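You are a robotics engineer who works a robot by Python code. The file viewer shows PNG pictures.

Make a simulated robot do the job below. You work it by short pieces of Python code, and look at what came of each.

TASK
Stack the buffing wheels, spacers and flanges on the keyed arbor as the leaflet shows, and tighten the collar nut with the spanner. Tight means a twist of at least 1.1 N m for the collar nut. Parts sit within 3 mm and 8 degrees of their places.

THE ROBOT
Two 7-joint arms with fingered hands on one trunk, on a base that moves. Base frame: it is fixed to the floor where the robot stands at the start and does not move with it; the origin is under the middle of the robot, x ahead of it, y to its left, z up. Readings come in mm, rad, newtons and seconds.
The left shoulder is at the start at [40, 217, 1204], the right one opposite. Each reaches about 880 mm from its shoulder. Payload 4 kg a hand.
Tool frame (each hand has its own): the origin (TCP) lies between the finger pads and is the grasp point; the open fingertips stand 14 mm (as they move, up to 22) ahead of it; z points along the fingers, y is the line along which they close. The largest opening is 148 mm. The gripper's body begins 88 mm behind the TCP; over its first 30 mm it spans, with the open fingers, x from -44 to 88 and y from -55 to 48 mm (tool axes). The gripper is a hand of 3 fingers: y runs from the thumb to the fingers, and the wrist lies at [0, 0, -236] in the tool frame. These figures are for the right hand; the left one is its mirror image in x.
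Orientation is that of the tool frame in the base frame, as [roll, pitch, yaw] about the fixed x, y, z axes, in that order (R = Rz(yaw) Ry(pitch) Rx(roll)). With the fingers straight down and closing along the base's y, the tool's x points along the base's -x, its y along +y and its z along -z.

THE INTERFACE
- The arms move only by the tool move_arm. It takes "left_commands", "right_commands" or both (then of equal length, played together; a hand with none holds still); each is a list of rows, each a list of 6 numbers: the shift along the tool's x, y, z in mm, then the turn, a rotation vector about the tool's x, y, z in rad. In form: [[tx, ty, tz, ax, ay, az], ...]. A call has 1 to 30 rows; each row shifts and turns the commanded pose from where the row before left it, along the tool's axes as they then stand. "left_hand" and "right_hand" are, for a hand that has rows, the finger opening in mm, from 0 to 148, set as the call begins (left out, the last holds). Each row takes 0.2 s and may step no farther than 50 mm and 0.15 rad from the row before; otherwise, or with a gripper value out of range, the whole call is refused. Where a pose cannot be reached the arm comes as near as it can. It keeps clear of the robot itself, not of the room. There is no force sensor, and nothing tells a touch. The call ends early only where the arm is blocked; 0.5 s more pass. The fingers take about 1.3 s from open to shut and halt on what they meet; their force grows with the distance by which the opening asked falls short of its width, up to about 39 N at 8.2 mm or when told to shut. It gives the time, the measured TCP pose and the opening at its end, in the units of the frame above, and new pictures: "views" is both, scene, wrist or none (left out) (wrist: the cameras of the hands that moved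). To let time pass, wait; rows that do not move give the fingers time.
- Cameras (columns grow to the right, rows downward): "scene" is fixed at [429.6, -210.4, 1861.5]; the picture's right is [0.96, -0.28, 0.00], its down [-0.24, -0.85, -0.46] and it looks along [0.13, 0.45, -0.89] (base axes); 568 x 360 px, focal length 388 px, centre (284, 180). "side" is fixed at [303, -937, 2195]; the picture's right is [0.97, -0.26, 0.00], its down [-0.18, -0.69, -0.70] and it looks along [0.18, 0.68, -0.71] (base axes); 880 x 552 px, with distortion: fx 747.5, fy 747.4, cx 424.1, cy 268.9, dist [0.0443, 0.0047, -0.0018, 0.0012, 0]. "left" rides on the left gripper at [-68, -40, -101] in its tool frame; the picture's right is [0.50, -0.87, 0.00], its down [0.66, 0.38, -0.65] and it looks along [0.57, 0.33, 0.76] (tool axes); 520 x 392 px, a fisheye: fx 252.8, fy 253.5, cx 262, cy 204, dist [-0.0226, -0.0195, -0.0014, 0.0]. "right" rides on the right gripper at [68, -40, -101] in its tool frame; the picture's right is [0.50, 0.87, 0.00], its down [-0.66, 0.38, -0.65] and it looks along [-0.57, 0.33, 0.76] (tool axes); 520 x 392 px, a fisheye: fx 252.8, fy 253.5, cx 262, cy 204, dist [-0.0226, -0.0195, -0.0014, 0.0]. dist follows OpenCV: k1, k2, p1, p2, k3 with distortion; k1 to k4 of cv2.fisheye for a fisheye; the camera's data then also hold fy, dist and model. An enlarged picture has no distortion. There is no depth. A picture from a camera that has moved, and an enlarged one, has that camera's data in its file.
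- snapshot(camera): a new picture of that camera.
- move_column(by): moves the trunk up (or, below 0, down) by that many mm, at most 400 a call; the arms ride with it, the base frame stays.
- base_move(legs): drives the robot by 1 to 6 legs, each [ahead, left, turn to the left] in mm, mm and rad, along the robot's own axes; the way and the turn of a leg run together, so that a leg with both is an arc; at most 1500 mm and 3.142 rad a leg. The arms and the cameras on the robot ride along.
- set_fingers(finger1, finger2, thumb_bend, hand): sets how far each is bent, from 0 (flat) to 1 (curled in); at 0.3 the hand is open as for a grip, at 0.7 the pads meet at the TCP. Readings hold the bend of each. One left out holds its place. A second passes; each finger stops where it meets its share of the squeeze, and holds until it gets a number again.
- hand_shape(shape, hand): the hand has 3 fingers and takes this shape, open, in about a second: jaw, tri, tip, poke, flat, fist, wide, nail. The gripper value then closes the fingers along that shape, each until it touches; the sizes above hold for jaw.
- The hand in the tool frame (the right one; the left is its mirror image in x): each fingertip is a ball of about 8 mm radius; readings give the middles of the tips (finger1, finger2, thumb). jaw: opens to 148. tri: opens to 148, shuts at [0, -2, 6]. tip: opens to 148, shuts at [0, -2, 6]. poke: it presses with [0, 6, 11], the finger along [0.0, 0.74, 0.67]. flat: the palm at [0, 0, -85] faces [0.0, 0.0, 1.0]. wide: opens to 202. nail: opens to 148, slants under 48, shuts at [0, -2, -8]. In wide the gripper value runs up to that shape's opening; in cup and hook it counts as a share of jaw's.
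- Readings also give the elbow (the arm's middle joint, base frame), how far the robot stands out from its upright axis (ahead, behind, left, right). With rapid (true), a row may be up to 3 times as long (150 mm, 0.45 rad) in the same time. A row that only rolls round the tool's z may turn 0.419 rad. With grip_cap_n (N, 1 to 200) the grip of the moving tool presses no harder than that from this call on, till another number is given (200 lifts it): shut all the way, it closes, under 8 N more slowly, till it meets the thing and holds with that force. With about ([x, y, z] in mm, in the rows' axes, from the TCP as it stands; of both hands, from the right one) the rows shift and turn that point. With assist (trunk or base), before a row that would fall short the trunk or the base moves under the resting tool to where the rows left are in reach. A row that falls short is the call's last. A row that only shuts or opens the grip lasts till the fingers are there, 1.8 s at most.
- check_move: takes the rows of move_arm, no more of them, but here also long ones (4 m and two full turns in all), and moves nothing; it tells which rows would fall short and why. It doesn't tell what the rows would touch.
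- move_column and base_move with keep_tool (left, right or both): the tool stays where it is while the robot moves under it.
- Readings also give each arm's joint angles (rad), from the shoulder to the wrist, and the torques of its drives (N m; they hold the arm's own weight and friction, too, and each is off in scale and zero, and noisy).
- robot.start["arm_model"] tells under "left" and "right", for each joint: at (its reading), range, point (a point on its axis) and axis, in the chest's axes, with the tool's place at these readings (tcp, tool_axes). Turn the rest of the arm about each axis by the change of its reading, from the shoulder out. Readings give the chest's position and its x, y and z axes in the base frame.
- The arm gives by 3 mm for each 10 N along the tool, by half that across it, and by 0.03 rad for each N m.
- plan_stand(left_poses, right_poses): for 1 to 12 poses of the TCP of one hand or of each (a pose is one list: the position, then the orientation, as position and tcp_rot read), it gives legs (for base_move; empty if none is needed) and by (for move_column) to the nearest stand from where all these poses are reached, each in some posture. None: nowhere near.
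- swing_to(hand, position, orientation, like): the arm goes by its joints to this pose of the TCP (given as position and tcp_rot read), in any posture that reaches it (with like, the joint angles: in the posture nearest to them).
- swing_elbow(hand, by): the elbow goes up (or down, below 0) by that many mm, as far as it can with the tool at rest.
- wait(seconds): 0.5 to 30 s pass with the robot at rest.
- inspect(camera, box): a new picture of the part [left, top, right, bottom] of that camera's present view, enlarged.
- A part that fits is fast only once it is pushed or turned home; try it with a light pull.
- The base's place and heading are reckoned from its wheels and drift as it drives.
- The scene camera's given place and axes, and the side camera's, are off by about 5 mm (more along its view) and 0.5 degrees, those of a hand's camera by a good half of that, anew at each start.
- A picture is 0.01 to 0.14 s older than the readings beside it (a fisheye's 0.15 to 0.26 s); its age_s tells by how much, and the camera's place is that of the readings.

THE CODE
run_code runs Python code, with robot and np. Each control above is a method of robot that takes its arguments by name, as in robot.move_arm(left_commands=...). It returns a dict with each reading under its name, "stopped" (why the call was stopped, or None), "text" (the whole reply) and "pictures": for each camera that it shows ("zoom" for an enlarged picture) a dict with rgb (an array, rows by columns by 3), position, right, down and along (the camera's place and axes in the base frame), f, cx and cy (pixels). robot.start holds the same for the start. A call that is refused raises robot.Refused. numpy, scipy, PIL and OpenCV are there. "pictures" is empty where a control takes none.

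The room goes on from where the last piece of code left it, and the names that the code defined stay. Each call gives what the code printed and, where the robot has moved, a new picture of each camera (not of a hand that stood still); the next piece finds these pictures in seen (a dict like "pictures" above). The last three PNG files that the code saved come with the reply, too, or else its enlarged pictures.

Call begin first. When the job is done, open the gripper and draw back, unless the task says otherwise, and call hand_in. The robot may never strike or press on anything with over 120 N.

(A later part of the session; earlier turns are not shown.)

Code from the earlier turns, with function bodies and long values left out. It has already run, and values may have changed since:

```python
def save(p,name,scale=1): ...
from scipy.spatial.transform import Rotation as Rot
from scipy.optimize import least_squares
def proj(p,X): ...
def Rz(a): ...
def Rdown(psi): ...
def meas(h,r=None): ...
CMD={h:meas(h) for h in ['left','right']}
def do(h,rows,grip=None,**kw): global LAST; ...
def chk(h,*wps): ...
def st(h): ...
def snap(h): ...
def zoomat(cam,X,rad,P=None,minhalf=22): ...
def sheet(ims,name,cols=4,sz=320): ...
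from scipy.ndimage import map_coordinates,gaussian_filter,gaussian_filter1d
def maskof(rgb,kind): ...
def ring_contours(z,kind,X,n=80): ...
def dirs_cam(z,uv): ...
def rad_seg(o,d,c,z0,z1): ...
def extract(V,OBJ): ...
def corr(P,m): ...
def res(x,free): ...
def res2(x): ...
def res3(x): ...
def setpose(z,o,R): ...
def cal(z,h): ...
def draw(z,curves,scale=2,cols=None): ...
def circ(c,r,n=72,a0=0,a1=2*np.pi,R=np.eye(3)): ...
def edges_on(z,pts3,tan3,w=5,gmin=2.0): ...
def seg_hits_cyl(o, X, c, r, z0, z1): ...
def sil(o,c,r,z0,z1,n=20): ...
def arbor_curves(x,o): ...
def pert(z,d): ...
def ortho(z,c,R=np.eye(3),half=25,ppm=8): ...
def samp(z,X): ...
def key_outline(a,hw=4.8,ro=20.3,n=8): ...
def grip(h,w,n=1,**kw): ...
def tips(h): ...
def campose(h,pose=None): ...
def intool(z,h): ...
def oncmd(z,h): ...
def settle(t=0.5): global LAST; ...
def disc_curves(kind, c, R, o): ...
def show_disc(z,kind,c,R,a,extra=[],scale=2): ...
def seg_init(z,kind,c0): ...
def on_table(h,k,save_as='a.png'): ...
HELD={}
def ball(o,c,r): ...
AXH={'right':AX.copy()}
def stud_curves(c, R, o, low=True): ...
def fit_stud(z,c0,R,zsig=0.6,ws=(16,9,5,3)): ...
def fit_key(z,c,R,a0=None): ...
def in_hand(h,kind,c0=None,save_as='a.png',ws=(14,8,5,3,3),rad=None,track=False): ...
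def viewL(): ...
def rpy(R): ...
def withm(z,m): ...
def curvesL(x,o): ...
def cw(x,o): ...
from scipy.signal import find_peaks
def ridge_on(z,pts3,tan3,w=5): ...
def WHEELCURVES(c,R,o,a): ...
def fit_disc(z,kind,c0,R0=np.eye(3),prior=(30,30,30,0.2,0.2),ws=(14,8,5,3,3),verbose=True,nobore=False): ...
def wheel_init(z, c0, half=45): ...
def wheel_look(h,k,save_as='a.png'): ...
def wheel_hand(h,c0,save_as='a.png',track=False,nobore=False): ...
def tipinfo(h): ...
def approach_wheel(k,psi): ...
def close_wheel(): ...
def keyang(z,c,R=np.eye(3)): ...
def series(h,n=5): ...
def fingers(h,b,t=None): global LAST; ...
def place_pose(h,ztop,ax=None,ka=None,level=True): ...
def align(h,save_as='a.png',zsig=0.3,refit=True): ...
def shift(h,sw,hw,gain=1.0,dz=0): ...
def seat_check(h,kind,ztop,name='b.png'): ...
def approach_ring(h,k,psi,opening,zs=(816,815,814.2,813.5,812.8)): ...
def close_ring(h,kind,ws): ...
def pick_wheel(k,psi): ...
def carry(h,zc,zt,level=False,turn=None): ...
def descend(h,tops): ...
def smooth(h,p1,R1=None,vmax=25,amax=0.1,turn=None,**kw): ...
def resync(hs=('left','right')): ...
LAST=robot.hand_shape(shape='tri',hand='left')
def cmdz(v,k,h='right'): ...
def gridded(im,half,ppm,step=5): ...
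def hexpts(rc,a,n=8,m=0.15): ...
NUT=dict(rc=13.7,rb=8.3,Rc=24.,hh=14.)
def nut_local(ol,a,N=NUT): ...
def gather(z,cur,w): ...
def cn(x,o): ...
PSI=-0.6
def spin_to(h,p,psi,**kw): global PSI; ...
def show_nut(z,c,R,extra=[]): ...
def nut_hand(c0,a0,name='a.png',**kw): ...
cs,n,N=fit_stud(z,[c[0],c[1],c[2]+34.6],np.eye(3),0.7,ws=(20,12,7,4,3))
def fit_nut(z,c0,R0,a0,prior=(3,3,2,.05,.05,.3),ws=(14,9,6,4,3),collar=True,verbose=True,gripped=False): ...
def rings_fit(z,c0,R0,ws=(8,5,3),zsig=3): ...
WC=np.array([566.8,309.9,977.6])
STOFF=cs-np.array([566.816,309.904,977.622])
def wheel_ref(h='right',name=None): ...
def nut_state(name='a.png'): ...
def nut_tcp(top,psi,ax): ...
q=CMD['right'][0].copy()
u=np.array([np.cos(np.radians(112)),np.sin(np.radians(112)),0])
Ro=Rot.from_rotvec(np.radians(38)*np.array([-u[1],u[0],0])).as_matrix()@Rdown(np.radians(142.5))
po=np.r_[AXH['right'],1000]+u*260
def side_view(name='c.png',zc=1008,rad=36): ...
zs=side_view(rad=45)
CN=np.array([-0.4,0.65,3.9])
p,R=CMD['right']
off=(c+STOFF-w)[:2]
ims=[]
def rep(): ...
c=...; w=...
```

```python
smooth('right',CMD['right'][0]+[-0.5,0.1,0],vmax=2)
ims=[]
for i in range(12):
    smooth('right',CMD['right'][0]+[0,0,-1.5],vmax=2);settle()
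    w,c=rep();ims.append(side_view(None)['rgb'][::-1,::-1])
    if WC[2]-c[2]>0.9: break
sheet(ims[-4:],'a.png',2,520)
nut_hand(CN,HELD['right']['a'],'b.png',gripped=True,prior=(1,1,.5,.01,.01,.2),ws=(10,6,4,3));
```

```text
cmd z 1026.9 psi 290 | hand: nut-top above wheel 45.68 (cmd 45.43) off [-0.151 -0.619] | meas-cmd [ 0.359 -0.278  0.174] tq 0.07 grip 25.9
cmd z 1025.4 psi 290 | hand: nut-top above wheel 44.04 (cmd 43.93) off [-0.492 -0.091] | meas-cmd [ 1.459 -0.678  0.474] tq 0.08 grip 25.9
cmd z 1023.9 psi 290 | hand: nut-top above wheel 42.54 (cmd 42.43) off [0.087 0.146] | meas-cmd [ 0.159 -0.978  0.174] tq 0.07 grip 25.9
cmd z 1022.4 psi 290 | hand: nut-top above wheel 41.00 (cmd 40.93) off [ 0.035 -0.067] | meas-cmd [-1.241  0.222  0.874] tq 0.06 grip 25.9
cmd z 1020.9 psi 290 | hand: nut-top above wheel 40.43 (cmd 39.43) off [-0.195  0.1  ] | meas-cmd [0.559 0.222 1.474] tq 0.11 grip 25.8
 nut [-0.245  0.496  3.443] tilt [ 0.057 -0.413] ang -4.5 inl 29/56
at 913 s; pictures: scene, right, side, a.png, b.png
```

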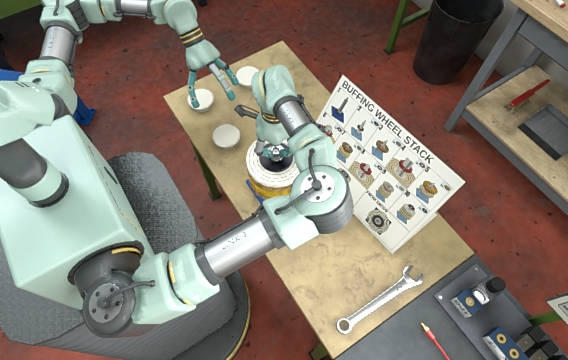

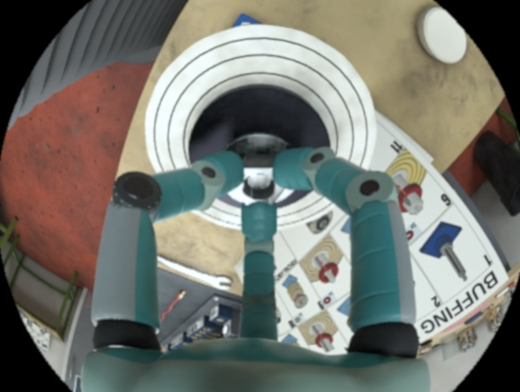

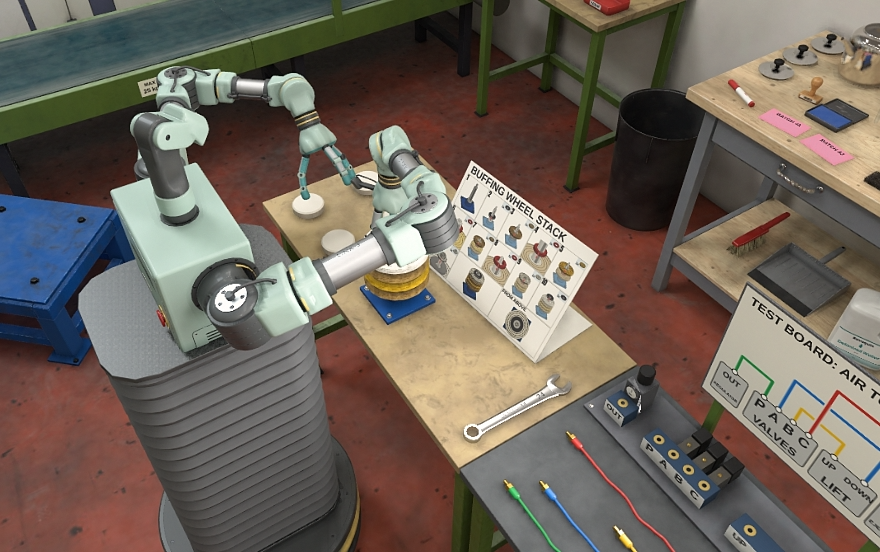

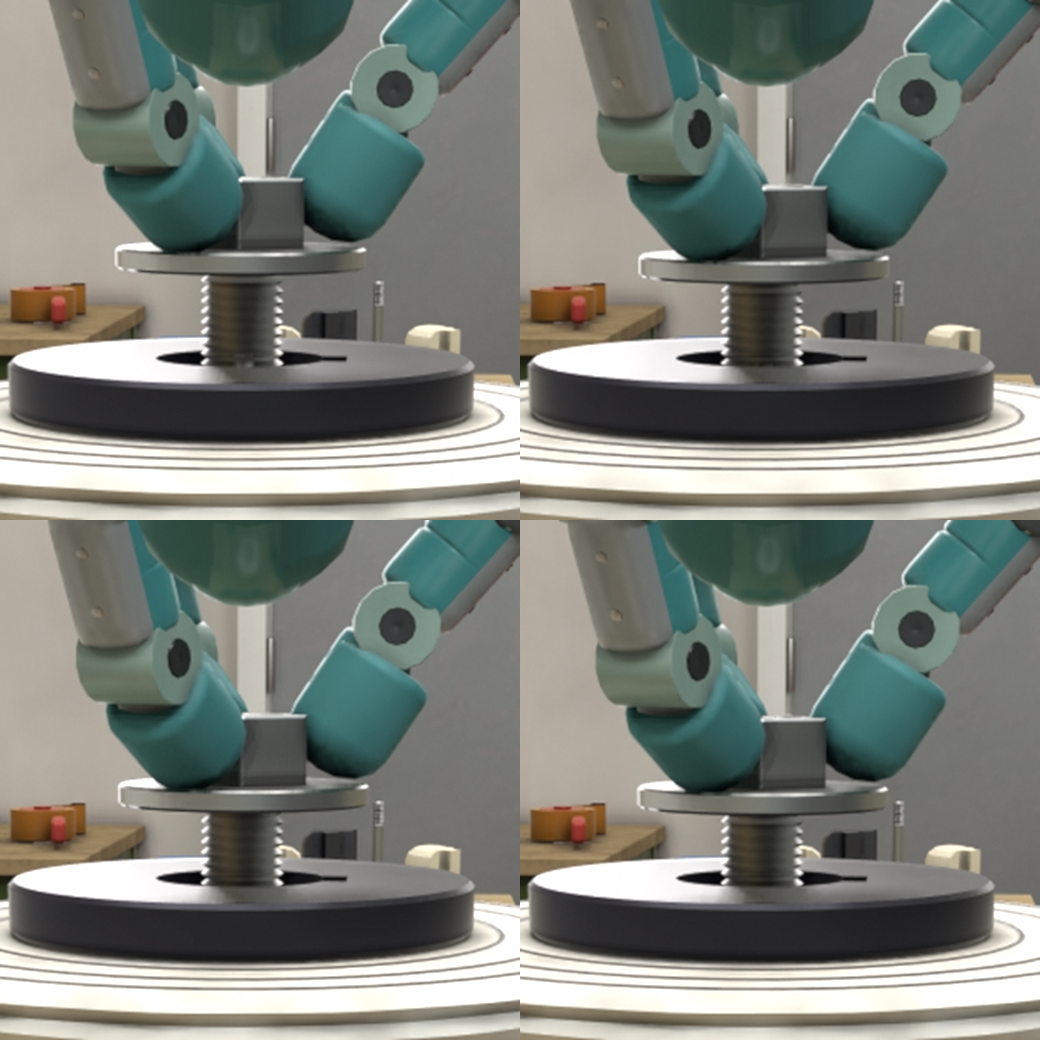

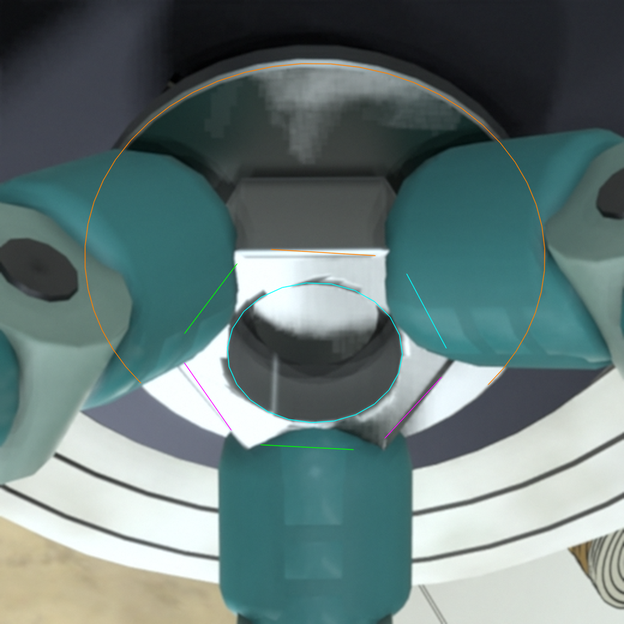

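```python
def nut_gap():
    z=side_view(None);im=z['rgb'][::-1,::-1]
    g=gaussian_filter(im.astype(float),(0.8,2,0))
    out=[]
    for x0,x1 in ((125,140),(345,360)):
        pr=g[150:338,x0:x1].mean(1);d=np.linalg.norm(np.gradient(pr,axis=0),axis=1)
        pk=find_peaks(d,height=6)[0];out.append(150+pk[-1] if len(pk) else np.nan)
    return im,out
smooth('right',CMD['right'][0]+[0,0,-1.5],vmax=2);settle();w,c=rep();im,o=nut_gap();ims=[im];print(o)
def turn_nut(dpsi,pitch,step=0.14,cn=None):
    global PSI
    p,R=CMD['right'];cn=CN if cn is None else cn;w=p+R@cn;n=int(np.ceil(abs(dpsi)/step));rows=[];pp,Rp=p,R
    for i in range(1,n+1):
        s=i/n;R1=Rz(dpsi*s)@R;p1=w+[0,0,pitch*dpsi*s/(2*np.pi)]-R1@cn
        rows.append([float(x) for x in np.r_[Rp.T@(p1-pp),Rot.from_matrix(Rp.T@R1).as_rotvec()]]);pp,Rp=p1,R1
    do('right',rows);PSI+=dpsi;settle()
for i in range(3):
    turn_nut(np.radians(-60),2.0);w,c=rep();im,o=nut_gap();ims.append(im);print(o,LAST['right_joint angles'])
sheet(ims,'a.png',2,520)
nut_hand(CN,0,'b.png',gripped=True,prior=(1,1,.5,.01,.01,.2),ws=(10,6,4,3));
```

```text
cmd z 1019.4 psi 290 | hand: nut-top above wheel 38.52 (cmd 37.93) off [-0.432 -0.305] | meas-cmd [-0.041 -0.978 -0.426] tq 0.06 grip 25.8
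[np.int64(327), np.int64(310)]
cmd z 1019.1 psi 230 | hand: nut-top above wheel 38.65 (cmd 37.59) off [-0.762  0.341] | meas-cmd [1.452 0.151 0.707] tq 0.06 grip 25.8
[np.int64(326), np.int64(310)] [1.752, 0.215, -1.658, 1.655, -1.972, 1.82, -1.302]
cmd z 1018.8 psi 170 | hand: nut-top above wheel 38.46 (cmd 37.26) off [-0.508  0.755] | meas-cmd [ 1.105 -0.395  1.24 ] tq -0.01 grip 25.9
[np.int64(327), np.int64(310)] [1.682, 0.218, -1.555, 1.651, -2.098, 1.951, -0.309]
cmd z 1018.4 psi 110 | hand: nut-top above wheel 38.12 (cmd 36.93) off [0.431 1.022] | meas-cmd [ 1.364 -0.771  0.474] tq 0.02 grip 25.9
[np.int64(326), np.int64(311)] [1.576, 0.213, -1.426, 1.655, -2.283, 2.119, 0.653]
 nut [-0.588  0.713  3.542] tilt [ 0.321 -0.096] ang 0.5 inl 36/56
at 923 s; pictures: scene, right, side, a.png, b.png
```

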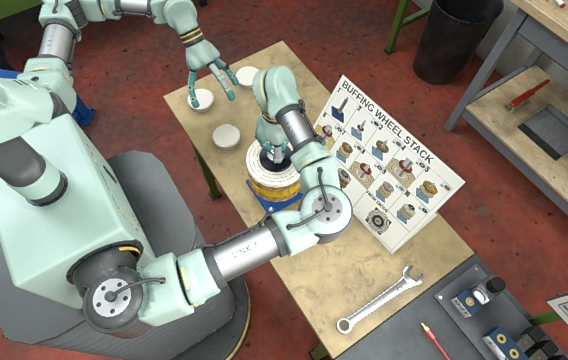

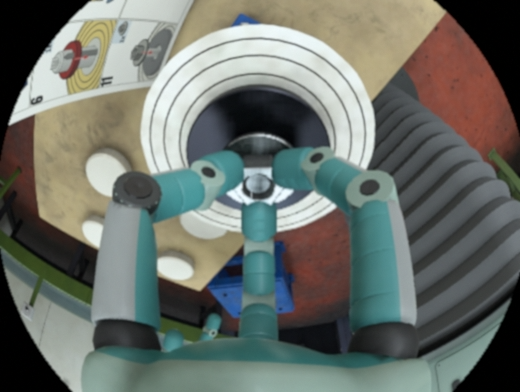

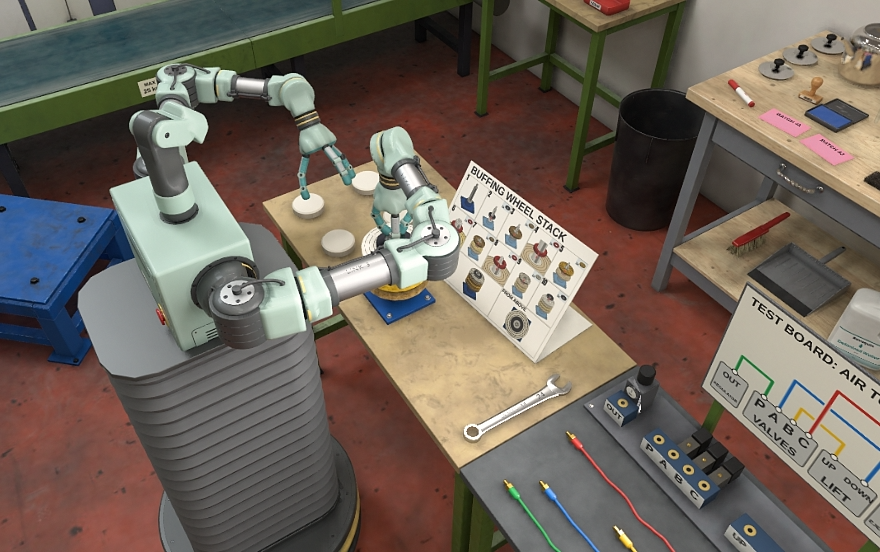

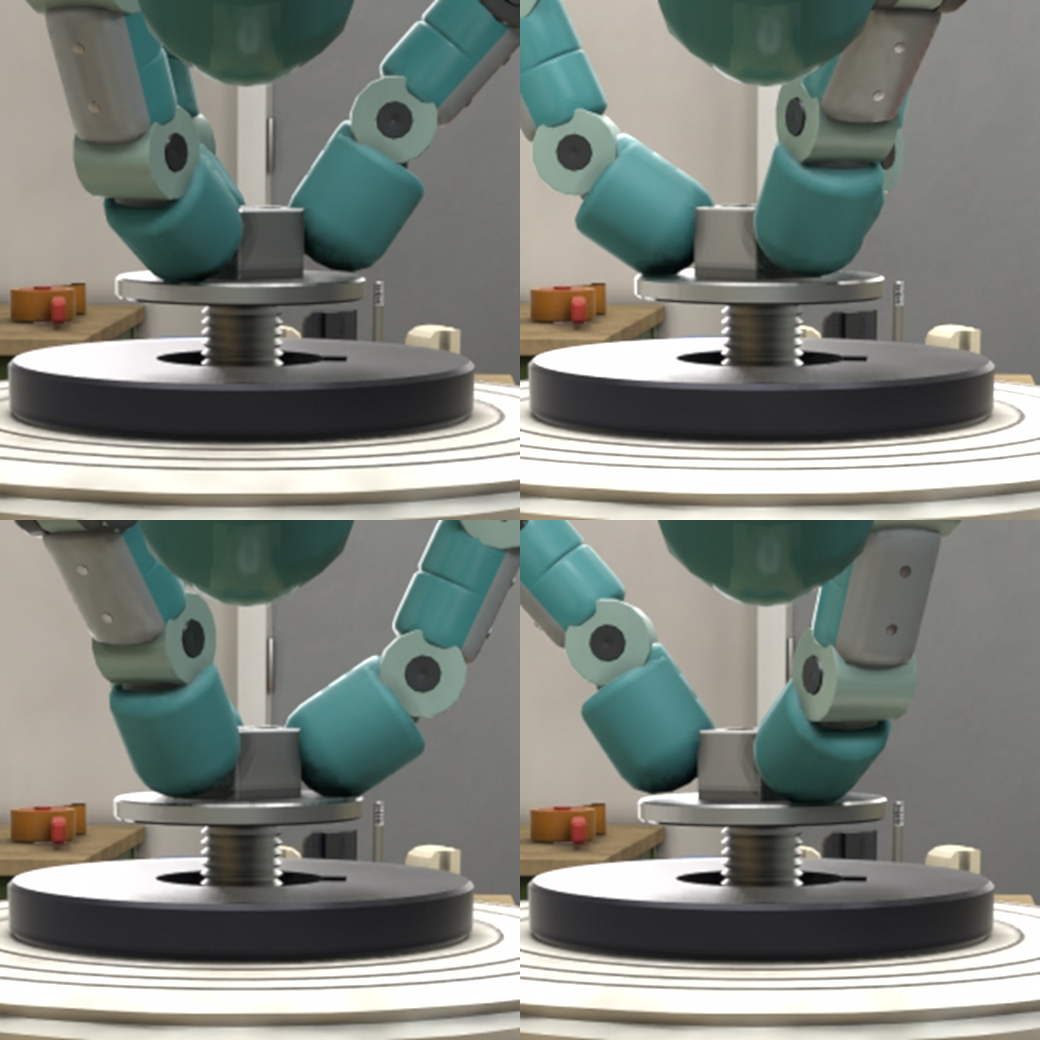

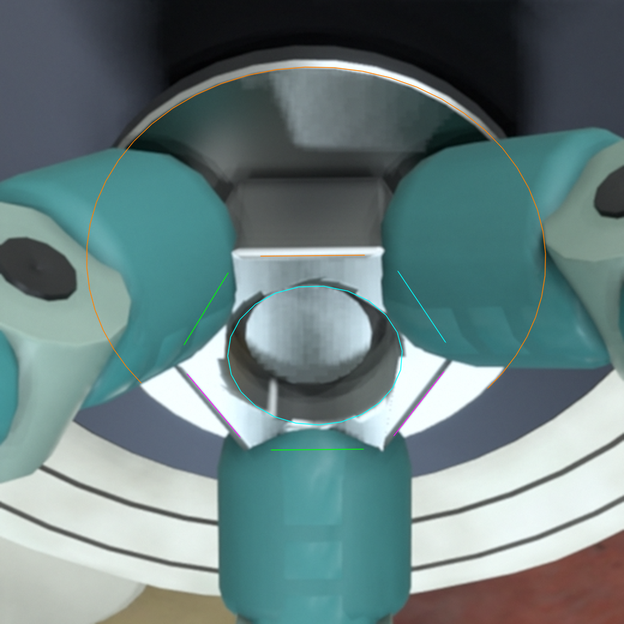

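```python
import inspect as _i
rep(); st('right')
z0=side_view('a.png')
z1=side_view('b.png',zc=1000,rad=60)
print(LAST['right_joint torques'], LAST['right_bend'], LAST['right_fingertips'])
```

```text
cmd z 1018.4 psi 110 | hand: nut-top above wheel 38.12 (cmd 36.93) off [0.432 1.023] | meas-cmd [ 1.364 -0.771  0.474] tq 0.02 grip 25.9
right p [ 568.6  308.6 1018.9] yaw 110.0 err [ 1.364 -0.771  0.474] rot err(deg) [ 0.037  0.233 -0.015] grip 25.9 q [1.576, 0.213, -1.426, 1.655, -2.283, 2.119, 0.653] chest z 1211.2
[17.67, 0.72, 5.3, 0.03, -0.13, 0.19, 0.02] [0.67, 0.67, 0.64] [[14.0, 9.0, 2.3], [-14.1, 9.0, 3.9], [-0.1, -15.9, 4.4]]
at 923 s; pictures: a.png, b.png
```

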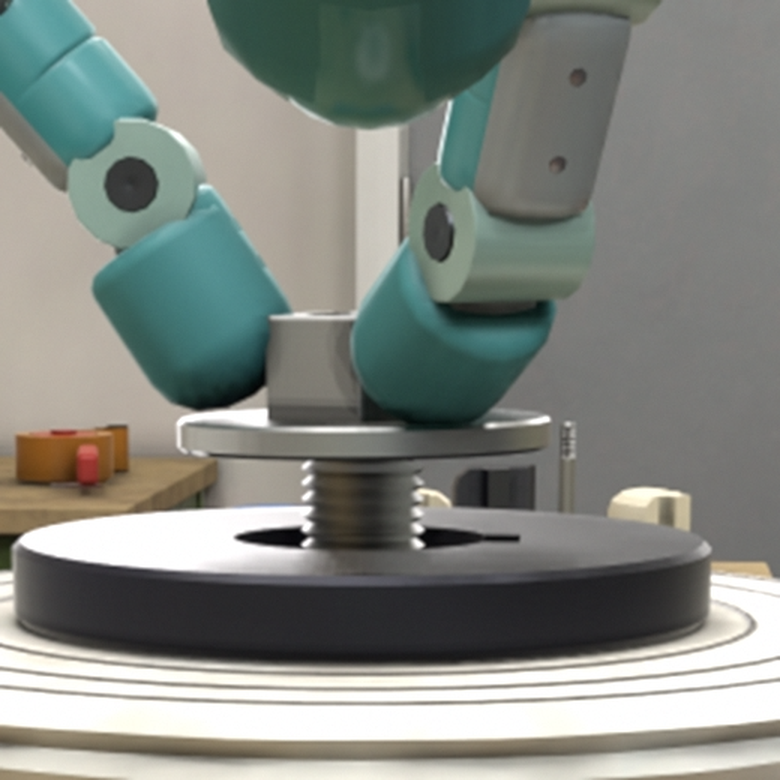

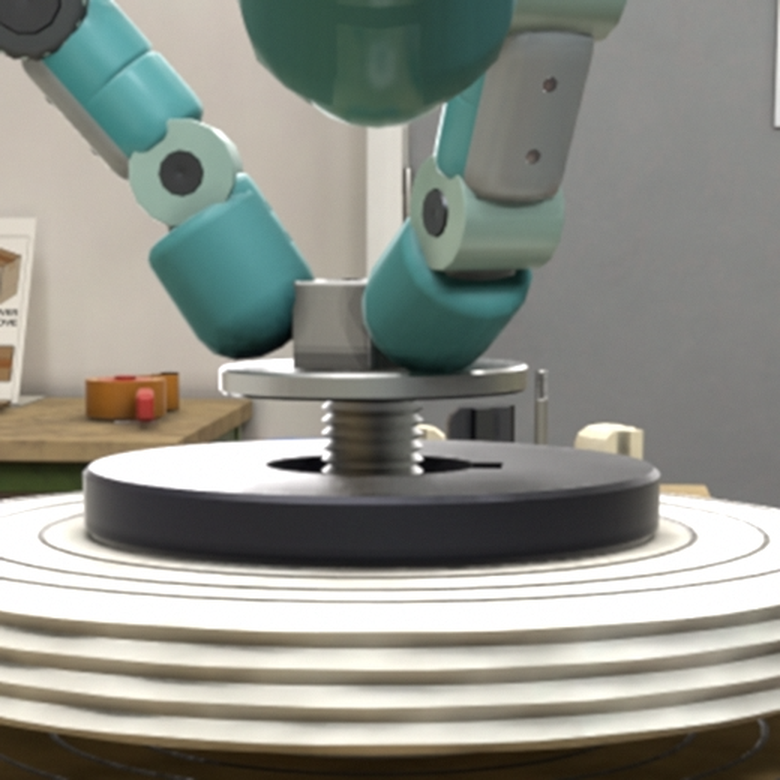

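```python
import cv2
def prof(z,c0=135,c1=185):
    g=z['rgb'][::-1,::-1].astype(float).mean(2)
    return g[:,c0:c1].mean(1)
def collar_row(z,lo=270,hi=356,c0=285,c1=330):
    # strongest dark->bright / bright->dark rows
    pr=prof(z,c0,c1);d=np.gradient(pr)
    idx=[i for i in range(lo,hi) if abs(d[i])>4 and abs(d[i])>=abs(d[i-1]) and abs(d[i])>=abs(d[i+1])]
    out=[]
    for i in idx:
        a,b,c=abs(d[i-1]),abs(d[i]),abs(d[i+1]);o=0.5*(a-c)/(a-2*b+c)
        out.append((round(i+o,1),int(d[i])))
    return out
def look():
    z=side_view(None);print('  L',collar_row(z,260,400,140,175),'\n  R',collar_row(z,260,400,300,340));return z
za=look()
p,R=CMD['right']
smooth('right',p+[0,0,-2.0],R,vmax=1);settle();rep();zb=look()
print(LAST['right_joint torques'],LAST['right_fingertips'])
save(np.hstack([za['rgb'][::-1,::-1],zb['rgb'][::-1,::-1]]),'a.png',1.2)
```

```text
L [(np.float64(266.0), 9), (np.float64(272.5), 42), (np.float64(283.1), -31), (np.float64(286.6), 7), (np.float64(302.1), -30), (np.float64(305.3), 32), (np.float64(338.3), 39), (np.float64(354.3), -28), (np.float64(361.3), 28), (np.float64(374.6), -5), (np.float64(376.7), -5), (np.float64(381.8), -38), (np.float64(388.6), -18)] 
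  R [(np.float64(271.7), 4), (np.float64(276.2), -4), (np.float64(281.1), 17), (np.float64(284.6), -15), (np.float64(300.9), -10), (np.float64(304.2), 22), (np.float64(312.8), -16), (np.float64(338.5), 33), (np.float64(342.1), -4), (np.float64(354.7), -23), (np.float64(361.4), 26), (np.float64(367.3), -5), (np.float64(382.1), -7), (np.float64(388.8), -14)]
cmd z 1016.4 psi 110 | hand: nut-top above wheel 36.70 (cmd 34.93) off [0.503 0.814] | meas-cmd [ 0.564 -0.271  1.674] tq 0.07 grip 25.9
  L [(np.float64(279.0), 46), (np.float64(289.8), -29), (np.float64(293.4), 8), (np.float64(309.1), -33), (np.float64(312.3), 32), (np.float64(337.3), 38), (np.float64(353.8), -28), (np.float64(360.4), 27), (np.float64(370.1), -5), (np.float64(372.6), -6), (np.float64(380.9), -29), (np.float64(387.3), -19)] 
  R [(np.float64(278.6), 4), (np.float64(288.4), 16), (np.float64(291.7), -16), (np.float64(308.1), -11), (np.float64(310.9), 14), (np.float64(313.8), -6), (np.float64(337.5), 33), (np.float64(354.8), -27), (np.float64(360.4), 29), (np.float64(367.1), -5), (np.float64(381.6), -7), (np.float64(388.0), -13)]
[17.25, 2.12, 5.01, 0.08, -0.06, 0.59, 0.07] [[14.0, 9.0, 2.3], [-14.1, 9.0, 3.9], [-0.1, -15.9, 4.4]]
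at 924 s; pictures: scene, side, a.png
```

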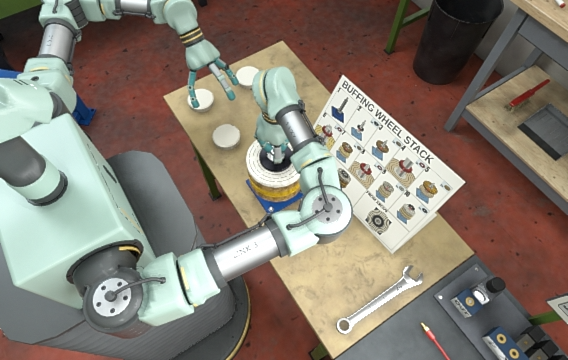

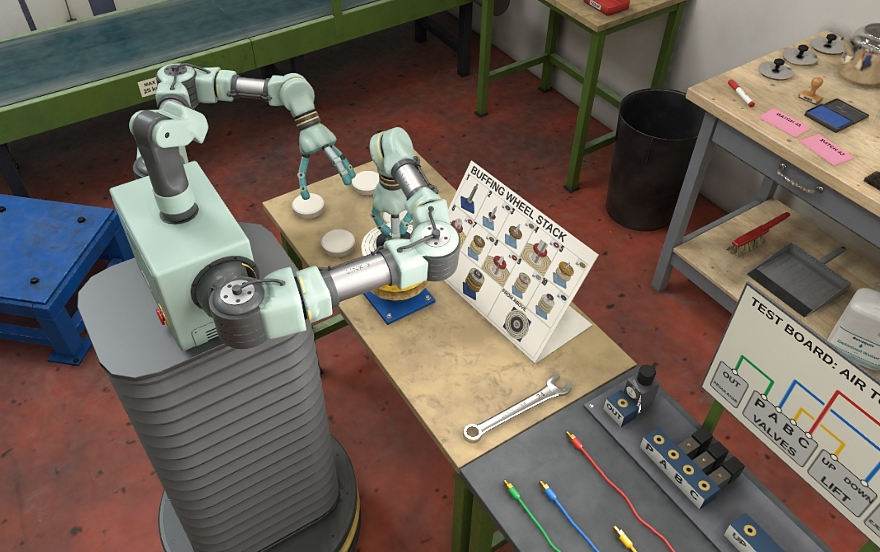

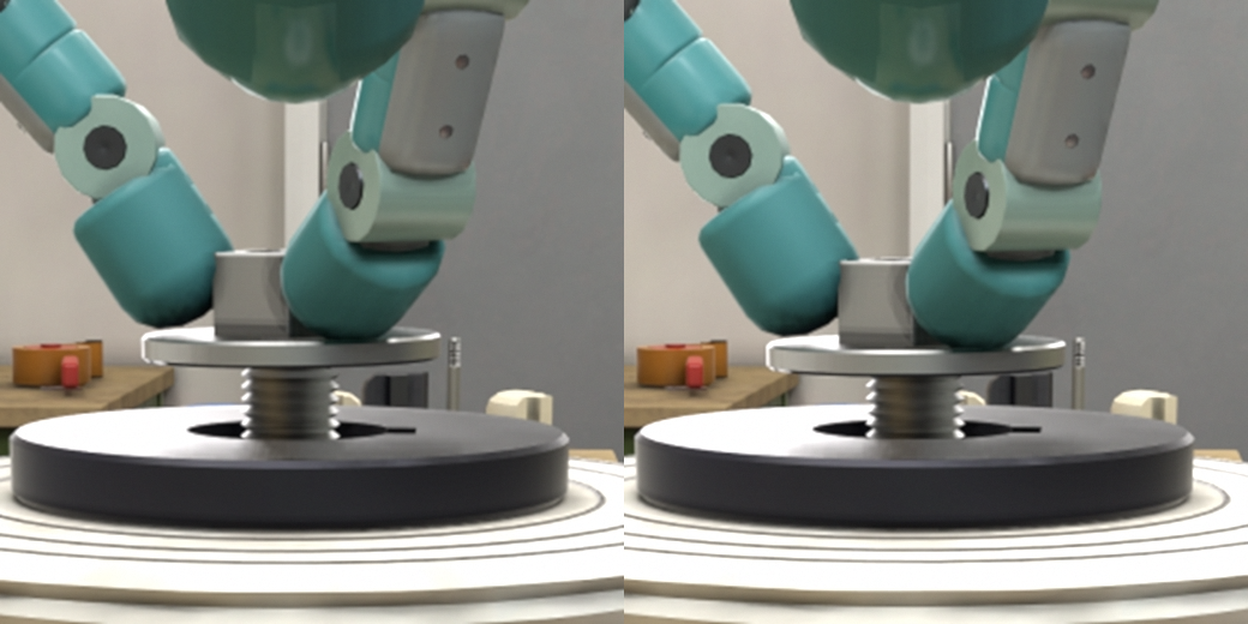

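```python
def gap(z=None):
    z=z or side_view(None)
    L=collar_row(z,260,400,140,175)
    # collar top edge (dark finger->bright) and flange top back edge
    return z,[(float(a),b) for a,b in L if abs(b)>20]
prev=None
for k in range(4):
    p,R=CMD['right']
    smooth('right',p+[0,0,-1.5],R,vmax=1);settle();w,c=rep();z,g=gap();print('   ',g,LAST['right_joint torques'])
    lag=(w[2]-c[2])-(w[2]-WC[2])
    if lag>2.8: break
save(z['rgb'][::-1,::-1],'a.png',1.5)
```

```text
cmd z 1014.9 psi 110 | hand: nut-top above wheel 35.64 (cmd 33.43) off [0.588 0.473] | meas-cmd [0.164 1.629 1.174] tq 0.09 grip 25.9
    [(284.1, 50), (315.4, -25), (318.4, 24), (338.4, 36), (354.1, -28), (361.1, 27), (381.5, -21)] [17.36, 2.73, 4.62, -0.42, -0.38, 0.53, 0.09]
cmd z 1013.4 psi 110 | hand: nut-top above wheel 35.51 (cmd 31.93) off [0.602 0.457] | meas-cmd [0.064 1.629 2.574] tq 0.07 grip 25.9
    [(284.2, 49), (315.5, -24), (318.5, 23), (338.4, 35), (354.2, -26), (361.2, 26), (381.6, -22)] [16.47, 1.56, 4.27, -0.32, -0.12, 0.64, 0.07]
at 927 s; pictures: scene, side, a.png
```

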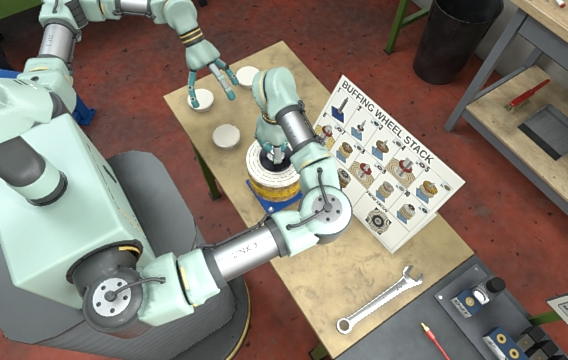

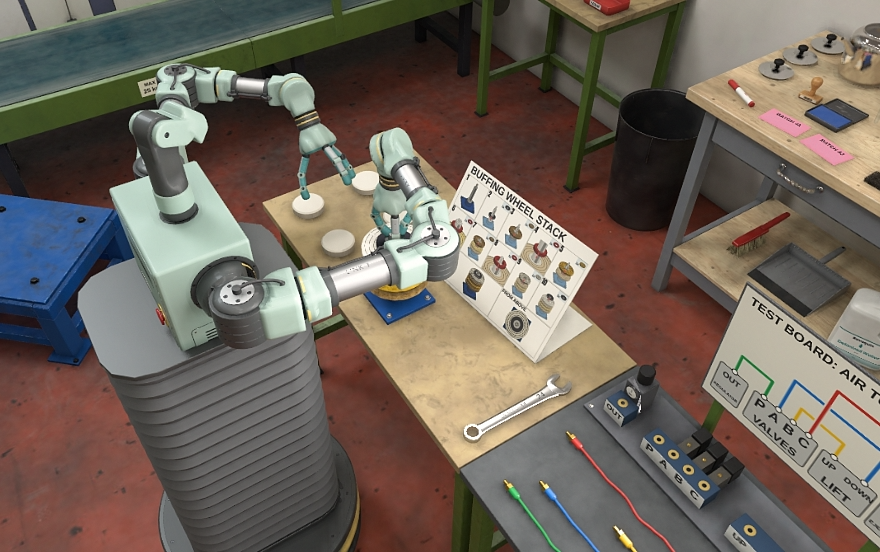

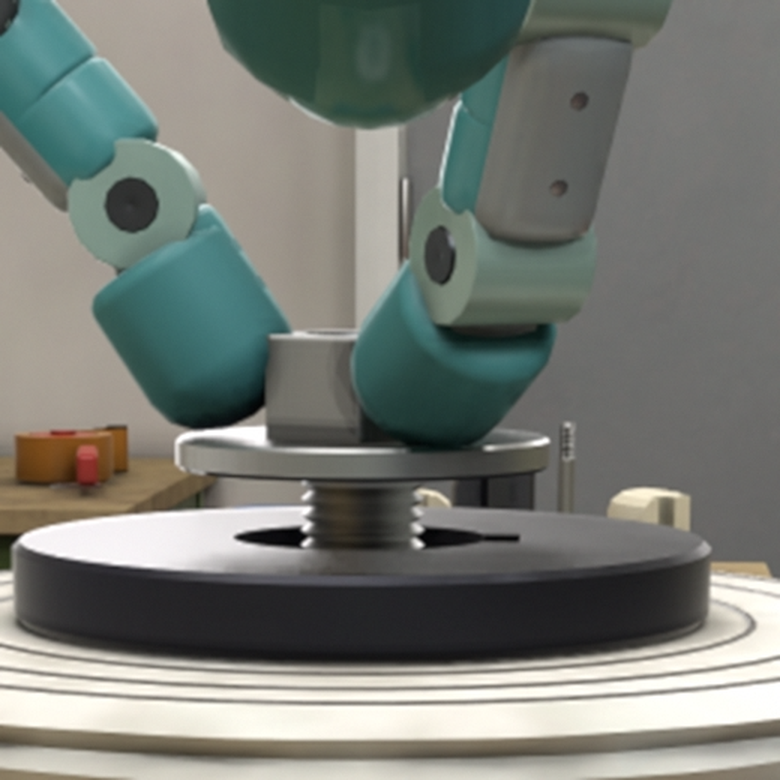

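```python
p,R=CMD['right']
smooth('right',p+[0.3,0.3,1.0],R,vmax=1);settle();rep()
for k in range(2):
    turn_nut(np.radians(-60),2.0);rep();z,g=gap();print('   ',g,LAST['right_joint torques'],LAST['right_joint angles'][6])
save(z['rgb'][::-1,::-1],'a.png',1.5)
```

```text
cmd z 1014.4 psi 110 | hand: nut-top above wheel 35.53 (cmd 32.93) off [0.549 0.441] | meas-cmd [-0.136  1.429  1.574] tq 0.06 grip 25.9
cmd z 1014.1 psi 50 | hand: nut-top above wheel 35.28 (cmd 32.59) off [ 0.253 -0.109] | meas-cmd [0.671 0.2   2.107] tq 0.07 grip 25.9
    [(297.5, -32), (316.7, -27), (320.0, 29), (337.6, 37), (353.8, -28), (360.8, 27), (381.1, -21)] [16.65, 1.09, 4.55, 0.2, 0.0, 0.57, 0.07] 1.6
cmd z 1013.8 psi -10 | hand: nut-top above wheel 34.98 (cmd 32.26) off [ 0.035 -0.219] | meas-cmd [1.218 0.046 2.44 ] tq 0.11 grip 25.9
    [(318.8, -26), (322.1, 25), (338.0, 35), (354.1, -25), (361.0, 24)] [16.65, -1.25, 5.1, 1.01, 0.47, 0.48, 0.11] 2.604
at 933 s; pictures: scene, right, side, a.png
```

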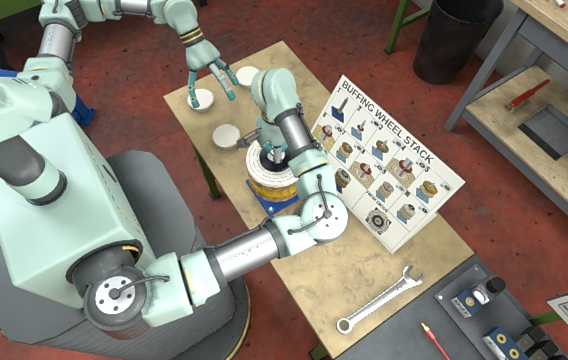

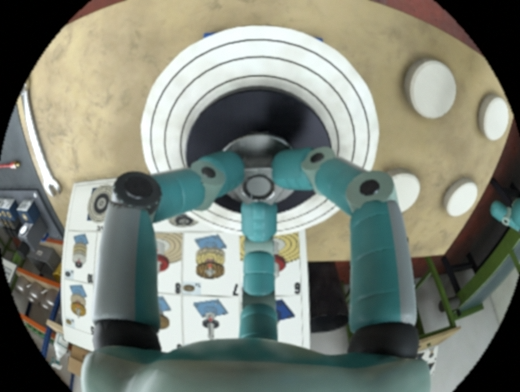

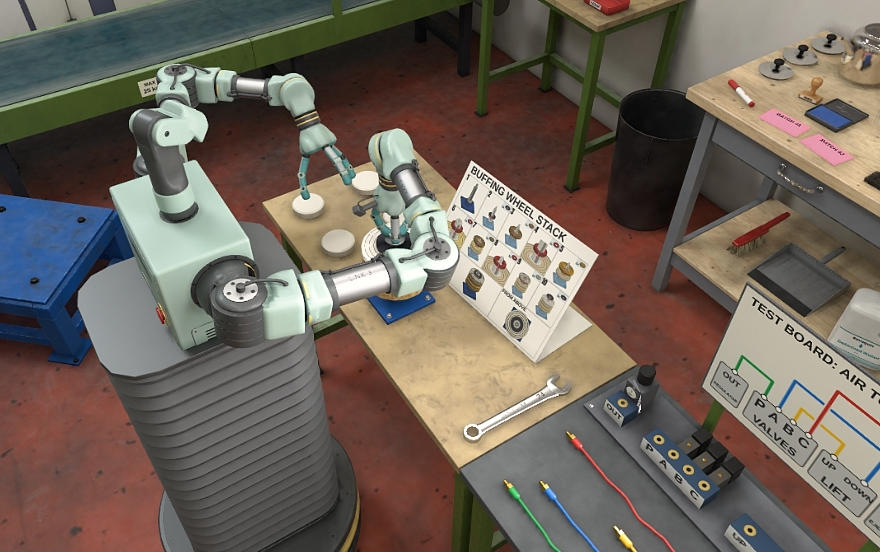

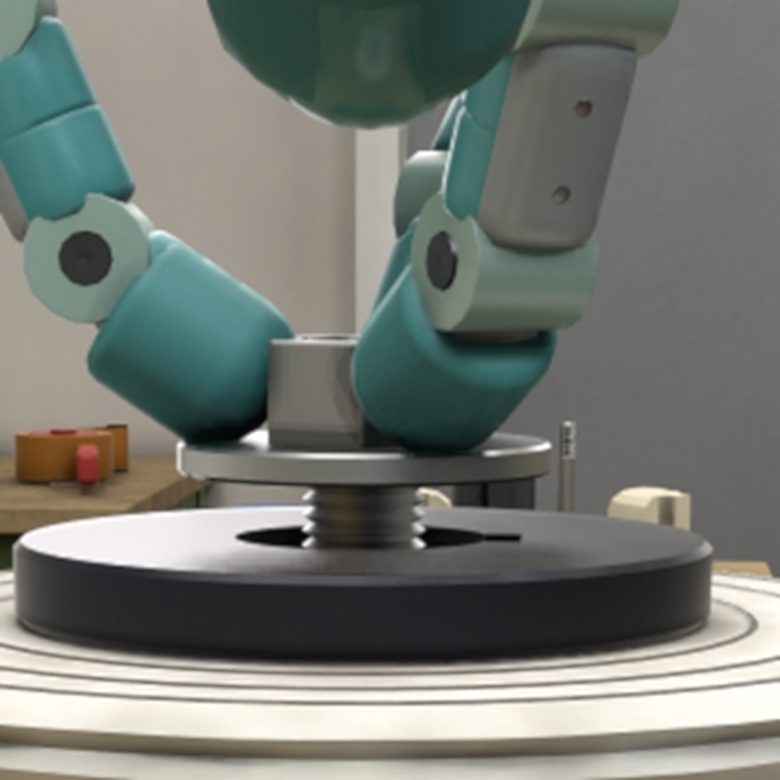

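```python
NT=34.98   # nut-top above wheel
def centre_on(top,axy,psi):
    R=Rdown(psi);return np.r_[axy,top]-R@CN
p,R=CMD['right'];AXN=(p+R@CN)[:2].copy();print(AXN)
def regrip(top,back=300,openw=40):
    global PSI
    # neutral height, open, lift a little, wind back, lower, close
    smooth('right',centre_on(WC[2]+top-0.6,AXN,PSI),Rdown(PSI),vmax=1.5)
    grip('right',openw,3)
    p,R=CMD['right'];smooth('right',p+[0,0,4],R,vmax=2)
    turn_nut(np.radians(back),0.0,step=0.148)
    smooth('right',centre_on(WC[2]+top-0.2,AXN,PSI),Rdown(PSI),vmax=2);settle()
    rep()
    for w in (30,26,22,17): grip('right',w,2)
    settle();rep();print(LAST['right_fingertips'])
regrip(NT)
z,g=gap();print(g)
save(z['rgb'][::-1,::-1],'a.png',1.5)
```

```text
[566.789 309.825]
cmd z 1016.3 psi 290 | hand: nut-top above wheel 36.94 (cmd 34.78) off [-0.532 -0.017] | meas-cmd [ 1.459 -0.878  2.52 ] tq 0.06 grip 40.2
cmd z 1016.3 psi 290 | hand: nut-top above wheel 35.53 (cmd 34.78) off [-0.585 -0.246] | meas-cmd [ 0.159 -0.778 -0.08 ] tq 0.09 grip 28.8
[[14.4, 9.1, 2.5], [-14.3, 9.6, 2.9], [0.7, -16.6, 3.2]]
[(299.2, -44), (318.1, -25), (321.4, 25), (337.5, 38), (353.9, -25), (360.4, 23)]
at 952 s; pictures: scene, right, side, a.png
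```

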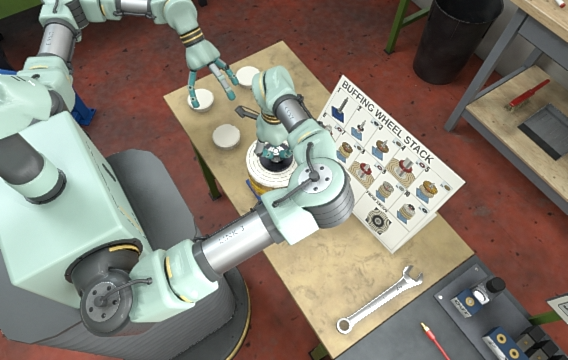

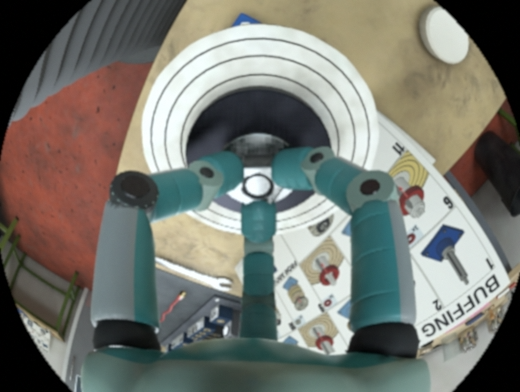

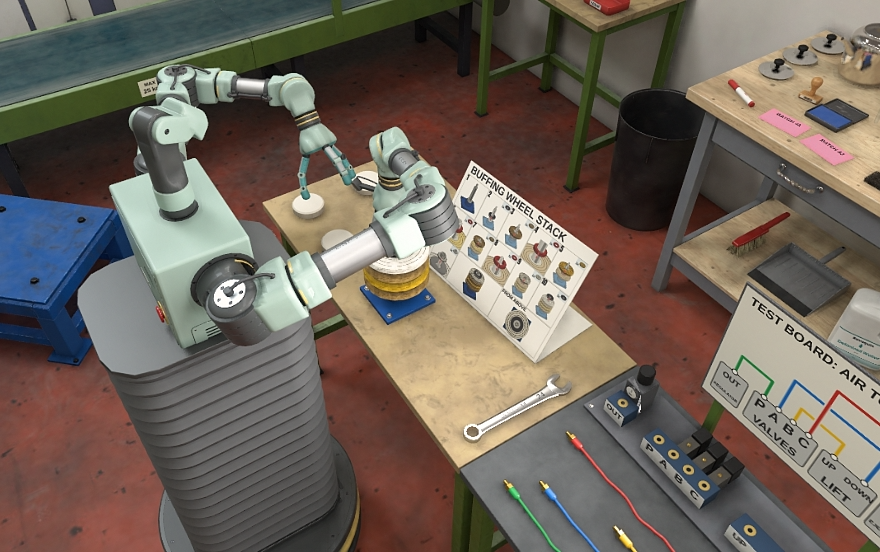

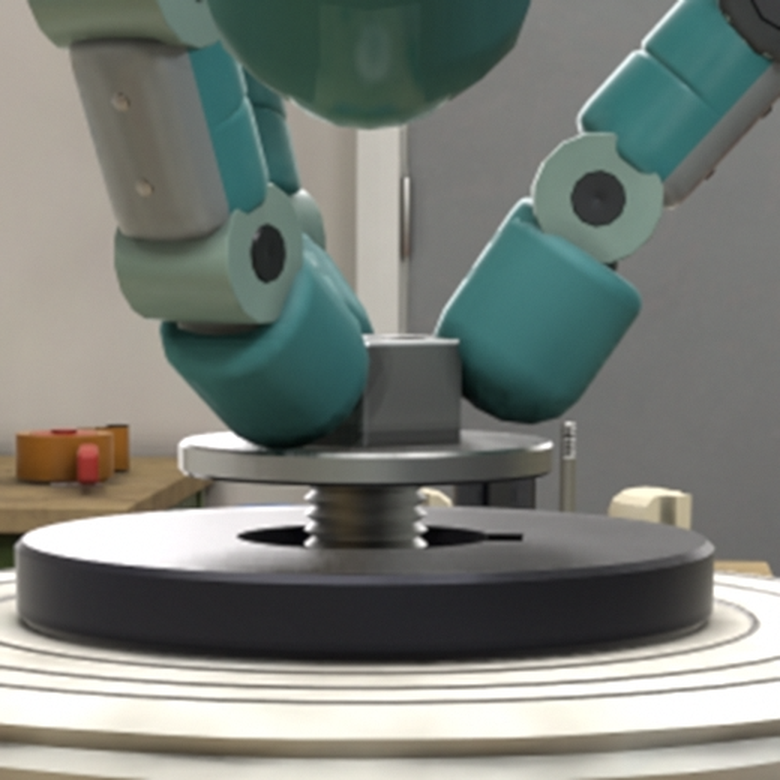

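```python
p,R=CMD['right'];smooth('right',p+[0,0,-1.0],R,vmax=1)
turn_nut(np.radians(-300),2.0);rep();z,g=gap();print('   ',g,LAST['right_joint torques'],LAST['right_joint angles'][6]);st('right')
NT-=2*300/360
za=z
regrip(NT-0.6)
z,g=gap();print(g)
save(np.hstack([za['rgb'][::-1,::-1],z['rgb'][::-1,::-1]]),'a.png',1.2)
```

```text
cmd z 1013.6 psi -10 | hand: nut-top above wheel 34.01 (cmd 32.11) off [ 0.191 -0.623] | meas-cmd [1.118 0.546 1.587] tq 0.05 grip 28.3
    [(294.3, 25), (297.6, 33), (303.0, -28), (326.6, -24), (330.0, 26), (337.1, 45), (353.3, -24)] [20.48, -1.39, 7.5, 1.03, 0.45, 0.32, 0.05] 2.62
right p [ 567.4  309.8 1015.2] yaw -9.9 err [1.118 0.546 1.587] rot err(deg) [-0.11  -0.097  0.111] grip 28.3 q [1.466, 0.192, -1.288, 1.665, -2.515, 2.327, 2.62] chest z 1212.0
cmd z 1014.0 psi 290 | hand: nut-top above wheel 35.93 (cmd 32.51) off [-0.5   -0.585] | meas-cmd [-0.841 -0.278  2.987] tq 0.05 grip 40.3
cmd z 1014.0 psi 290 | hand: nut-top above wheel 35.60 (cmd 32.51) off [-0.419 -0.361] | meas-cmd [-0.341  0.022  3.487] tq 0.06 grip 28.7
[[13.9, 7.9, 2.6], [-14.0, 8.6, 3.3], [0.3, -15.6, 2.9]]
[(293.9, 38), (307.1, -46), (325.8, -26), (329.1, 27), (336.7, 39), (352.4, -25)]
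at 981 s; pictures: scene, side, a.png
```

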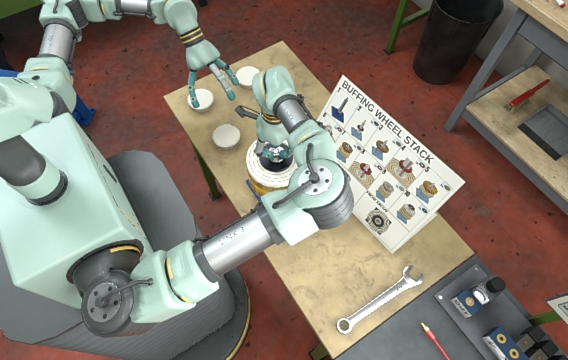

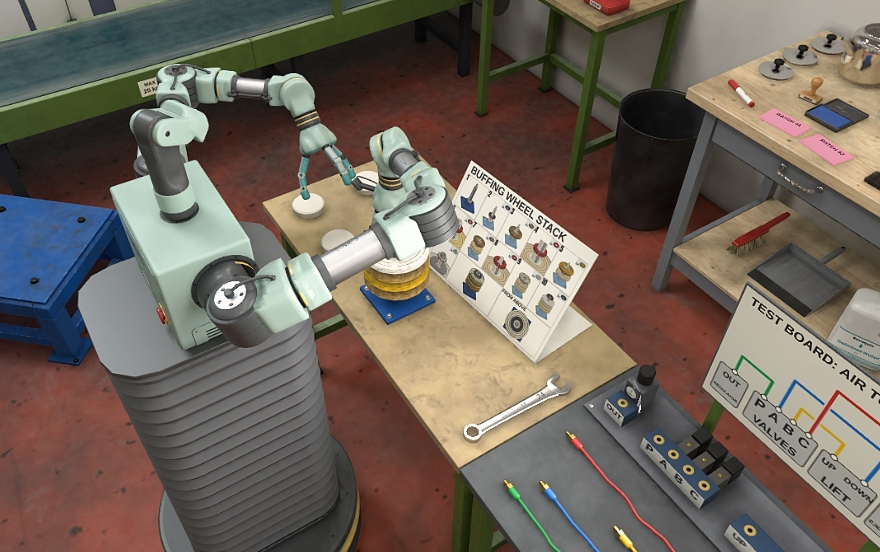

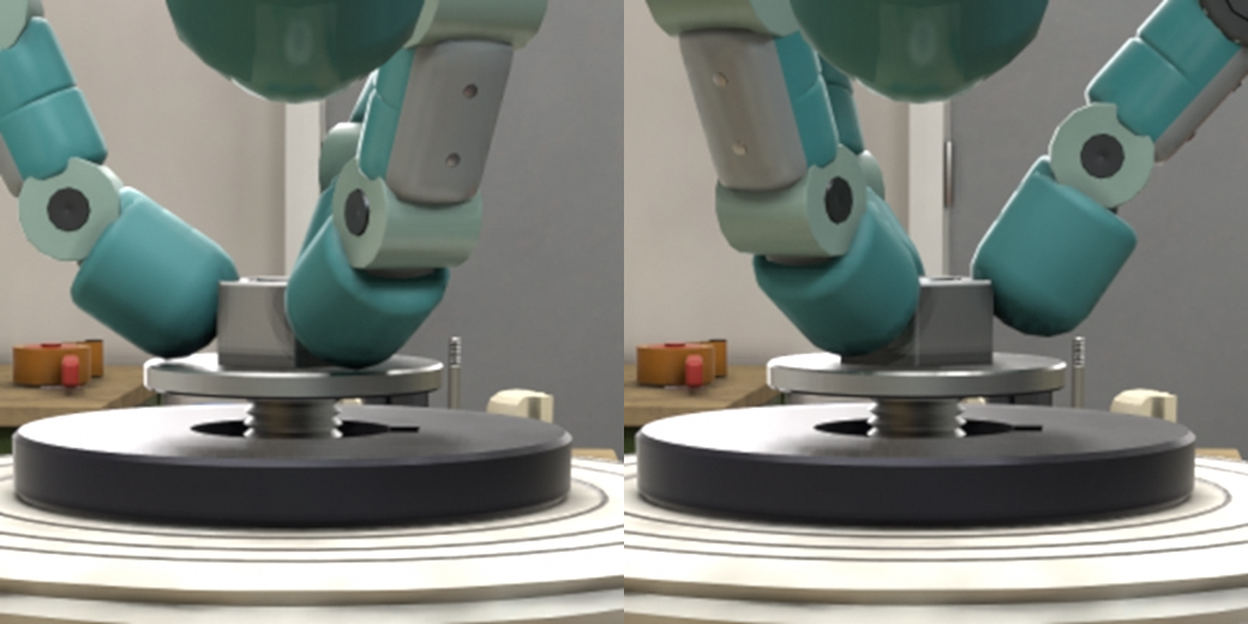

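```python
ims=[]
p,R=CMD['right'];smooth('right',p+[0,0,1.5],R,vmax=1)
for k in range(2):
    turn_nut(np.radians(-300),2.0);rep();z,g=gap();print('   ',g,LAST['right_joint torques'],LAST['right_joint angles'][6])
    NT-=2*300/360;print('NT',NT);ims.append(z['rgb'][::-1,::-1])
    regrip(NT+1.2)
z,g=gap();print(g);ims.append(z['rgb'][::-1,::-1])
save(np.hstack(ims),'a.png',1.0)
```

```text
cmd z 1013.8 psi -10 | hand: nut-top above wheel 39.11 (cmd 32.35) off [ 0.315 -2.51 ] | meas-cmd [0.018 0.546 7.053] tq 0.08 grip 26.1
    [(269.4, 29), (303.4, 30), (317.6, -35), (339.0, 55), (353.7, -24)] [18.32, 1.08, 5.46, 0.79, 0.43, 1.02, 0.08] 2.627
NT 31.646666666666665
cmd z 1014.1 psi 290 | hand: nut-top above wheel 37.90 (cmd 32.65) off [-1.51  -0.564] | meas-cmd [ 2.359 -1.178  6.253] tq 0.06 grip 40.3
cmd z 1014.1 psi 290 | hand: nut-top above wheel 30.87 (cmd 32.65) off [-1.728  0.246] | meas-cmd [ 3.059 -0.078  7.553] tq 0.11 grip 23.6
[[11.7, 6.0, 3.4], [-12.1, 6.5, 2.8], [0.6, -12.4, 3.1]]
cmd z 1012.5 psi -10 | hand: nut-top above wheel 29.11 (cmd 30.98) off [-1.215 -0.618] | meas-cmd [0.218 3.246 7.12 ] tq 0.09 grip 23.3
    [(275.2, 27), (312.6, 34), (327.7, -35), (349.1, 49), (354.3, -29)] [16.5, 1.59, 4.26, -0.03, -0.07, 0.71, 0.09] 2.635
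NT 29.979999999999997
cmd z 1012.5 psi 290 | hand: nut-top above wheel 27.82 (cmd 30.98) off [-1.12   0.136] | meas-cmd [ 1.159 -0.278  7.52 ] tq 0.05 grip 39.7
cmd z 1012.5 psi 290 | hand: nut-top above wheel 30.02 (cmd 30.98) off [-1.57  0.5 ] | meas-cmd [ 2.059 -0.278  8.92 ] tq 0.02 grip 21.1
[[13.2, 7.5, 4.9], [-12.1, 5.7, 4.5], [0.1, -12.6, 3.0]]
[(312.3, 33), (328.0, -34), (349.2, 51), (354.3, -30)]
at 1038 s; pictures: scene, right, side, a.png
```

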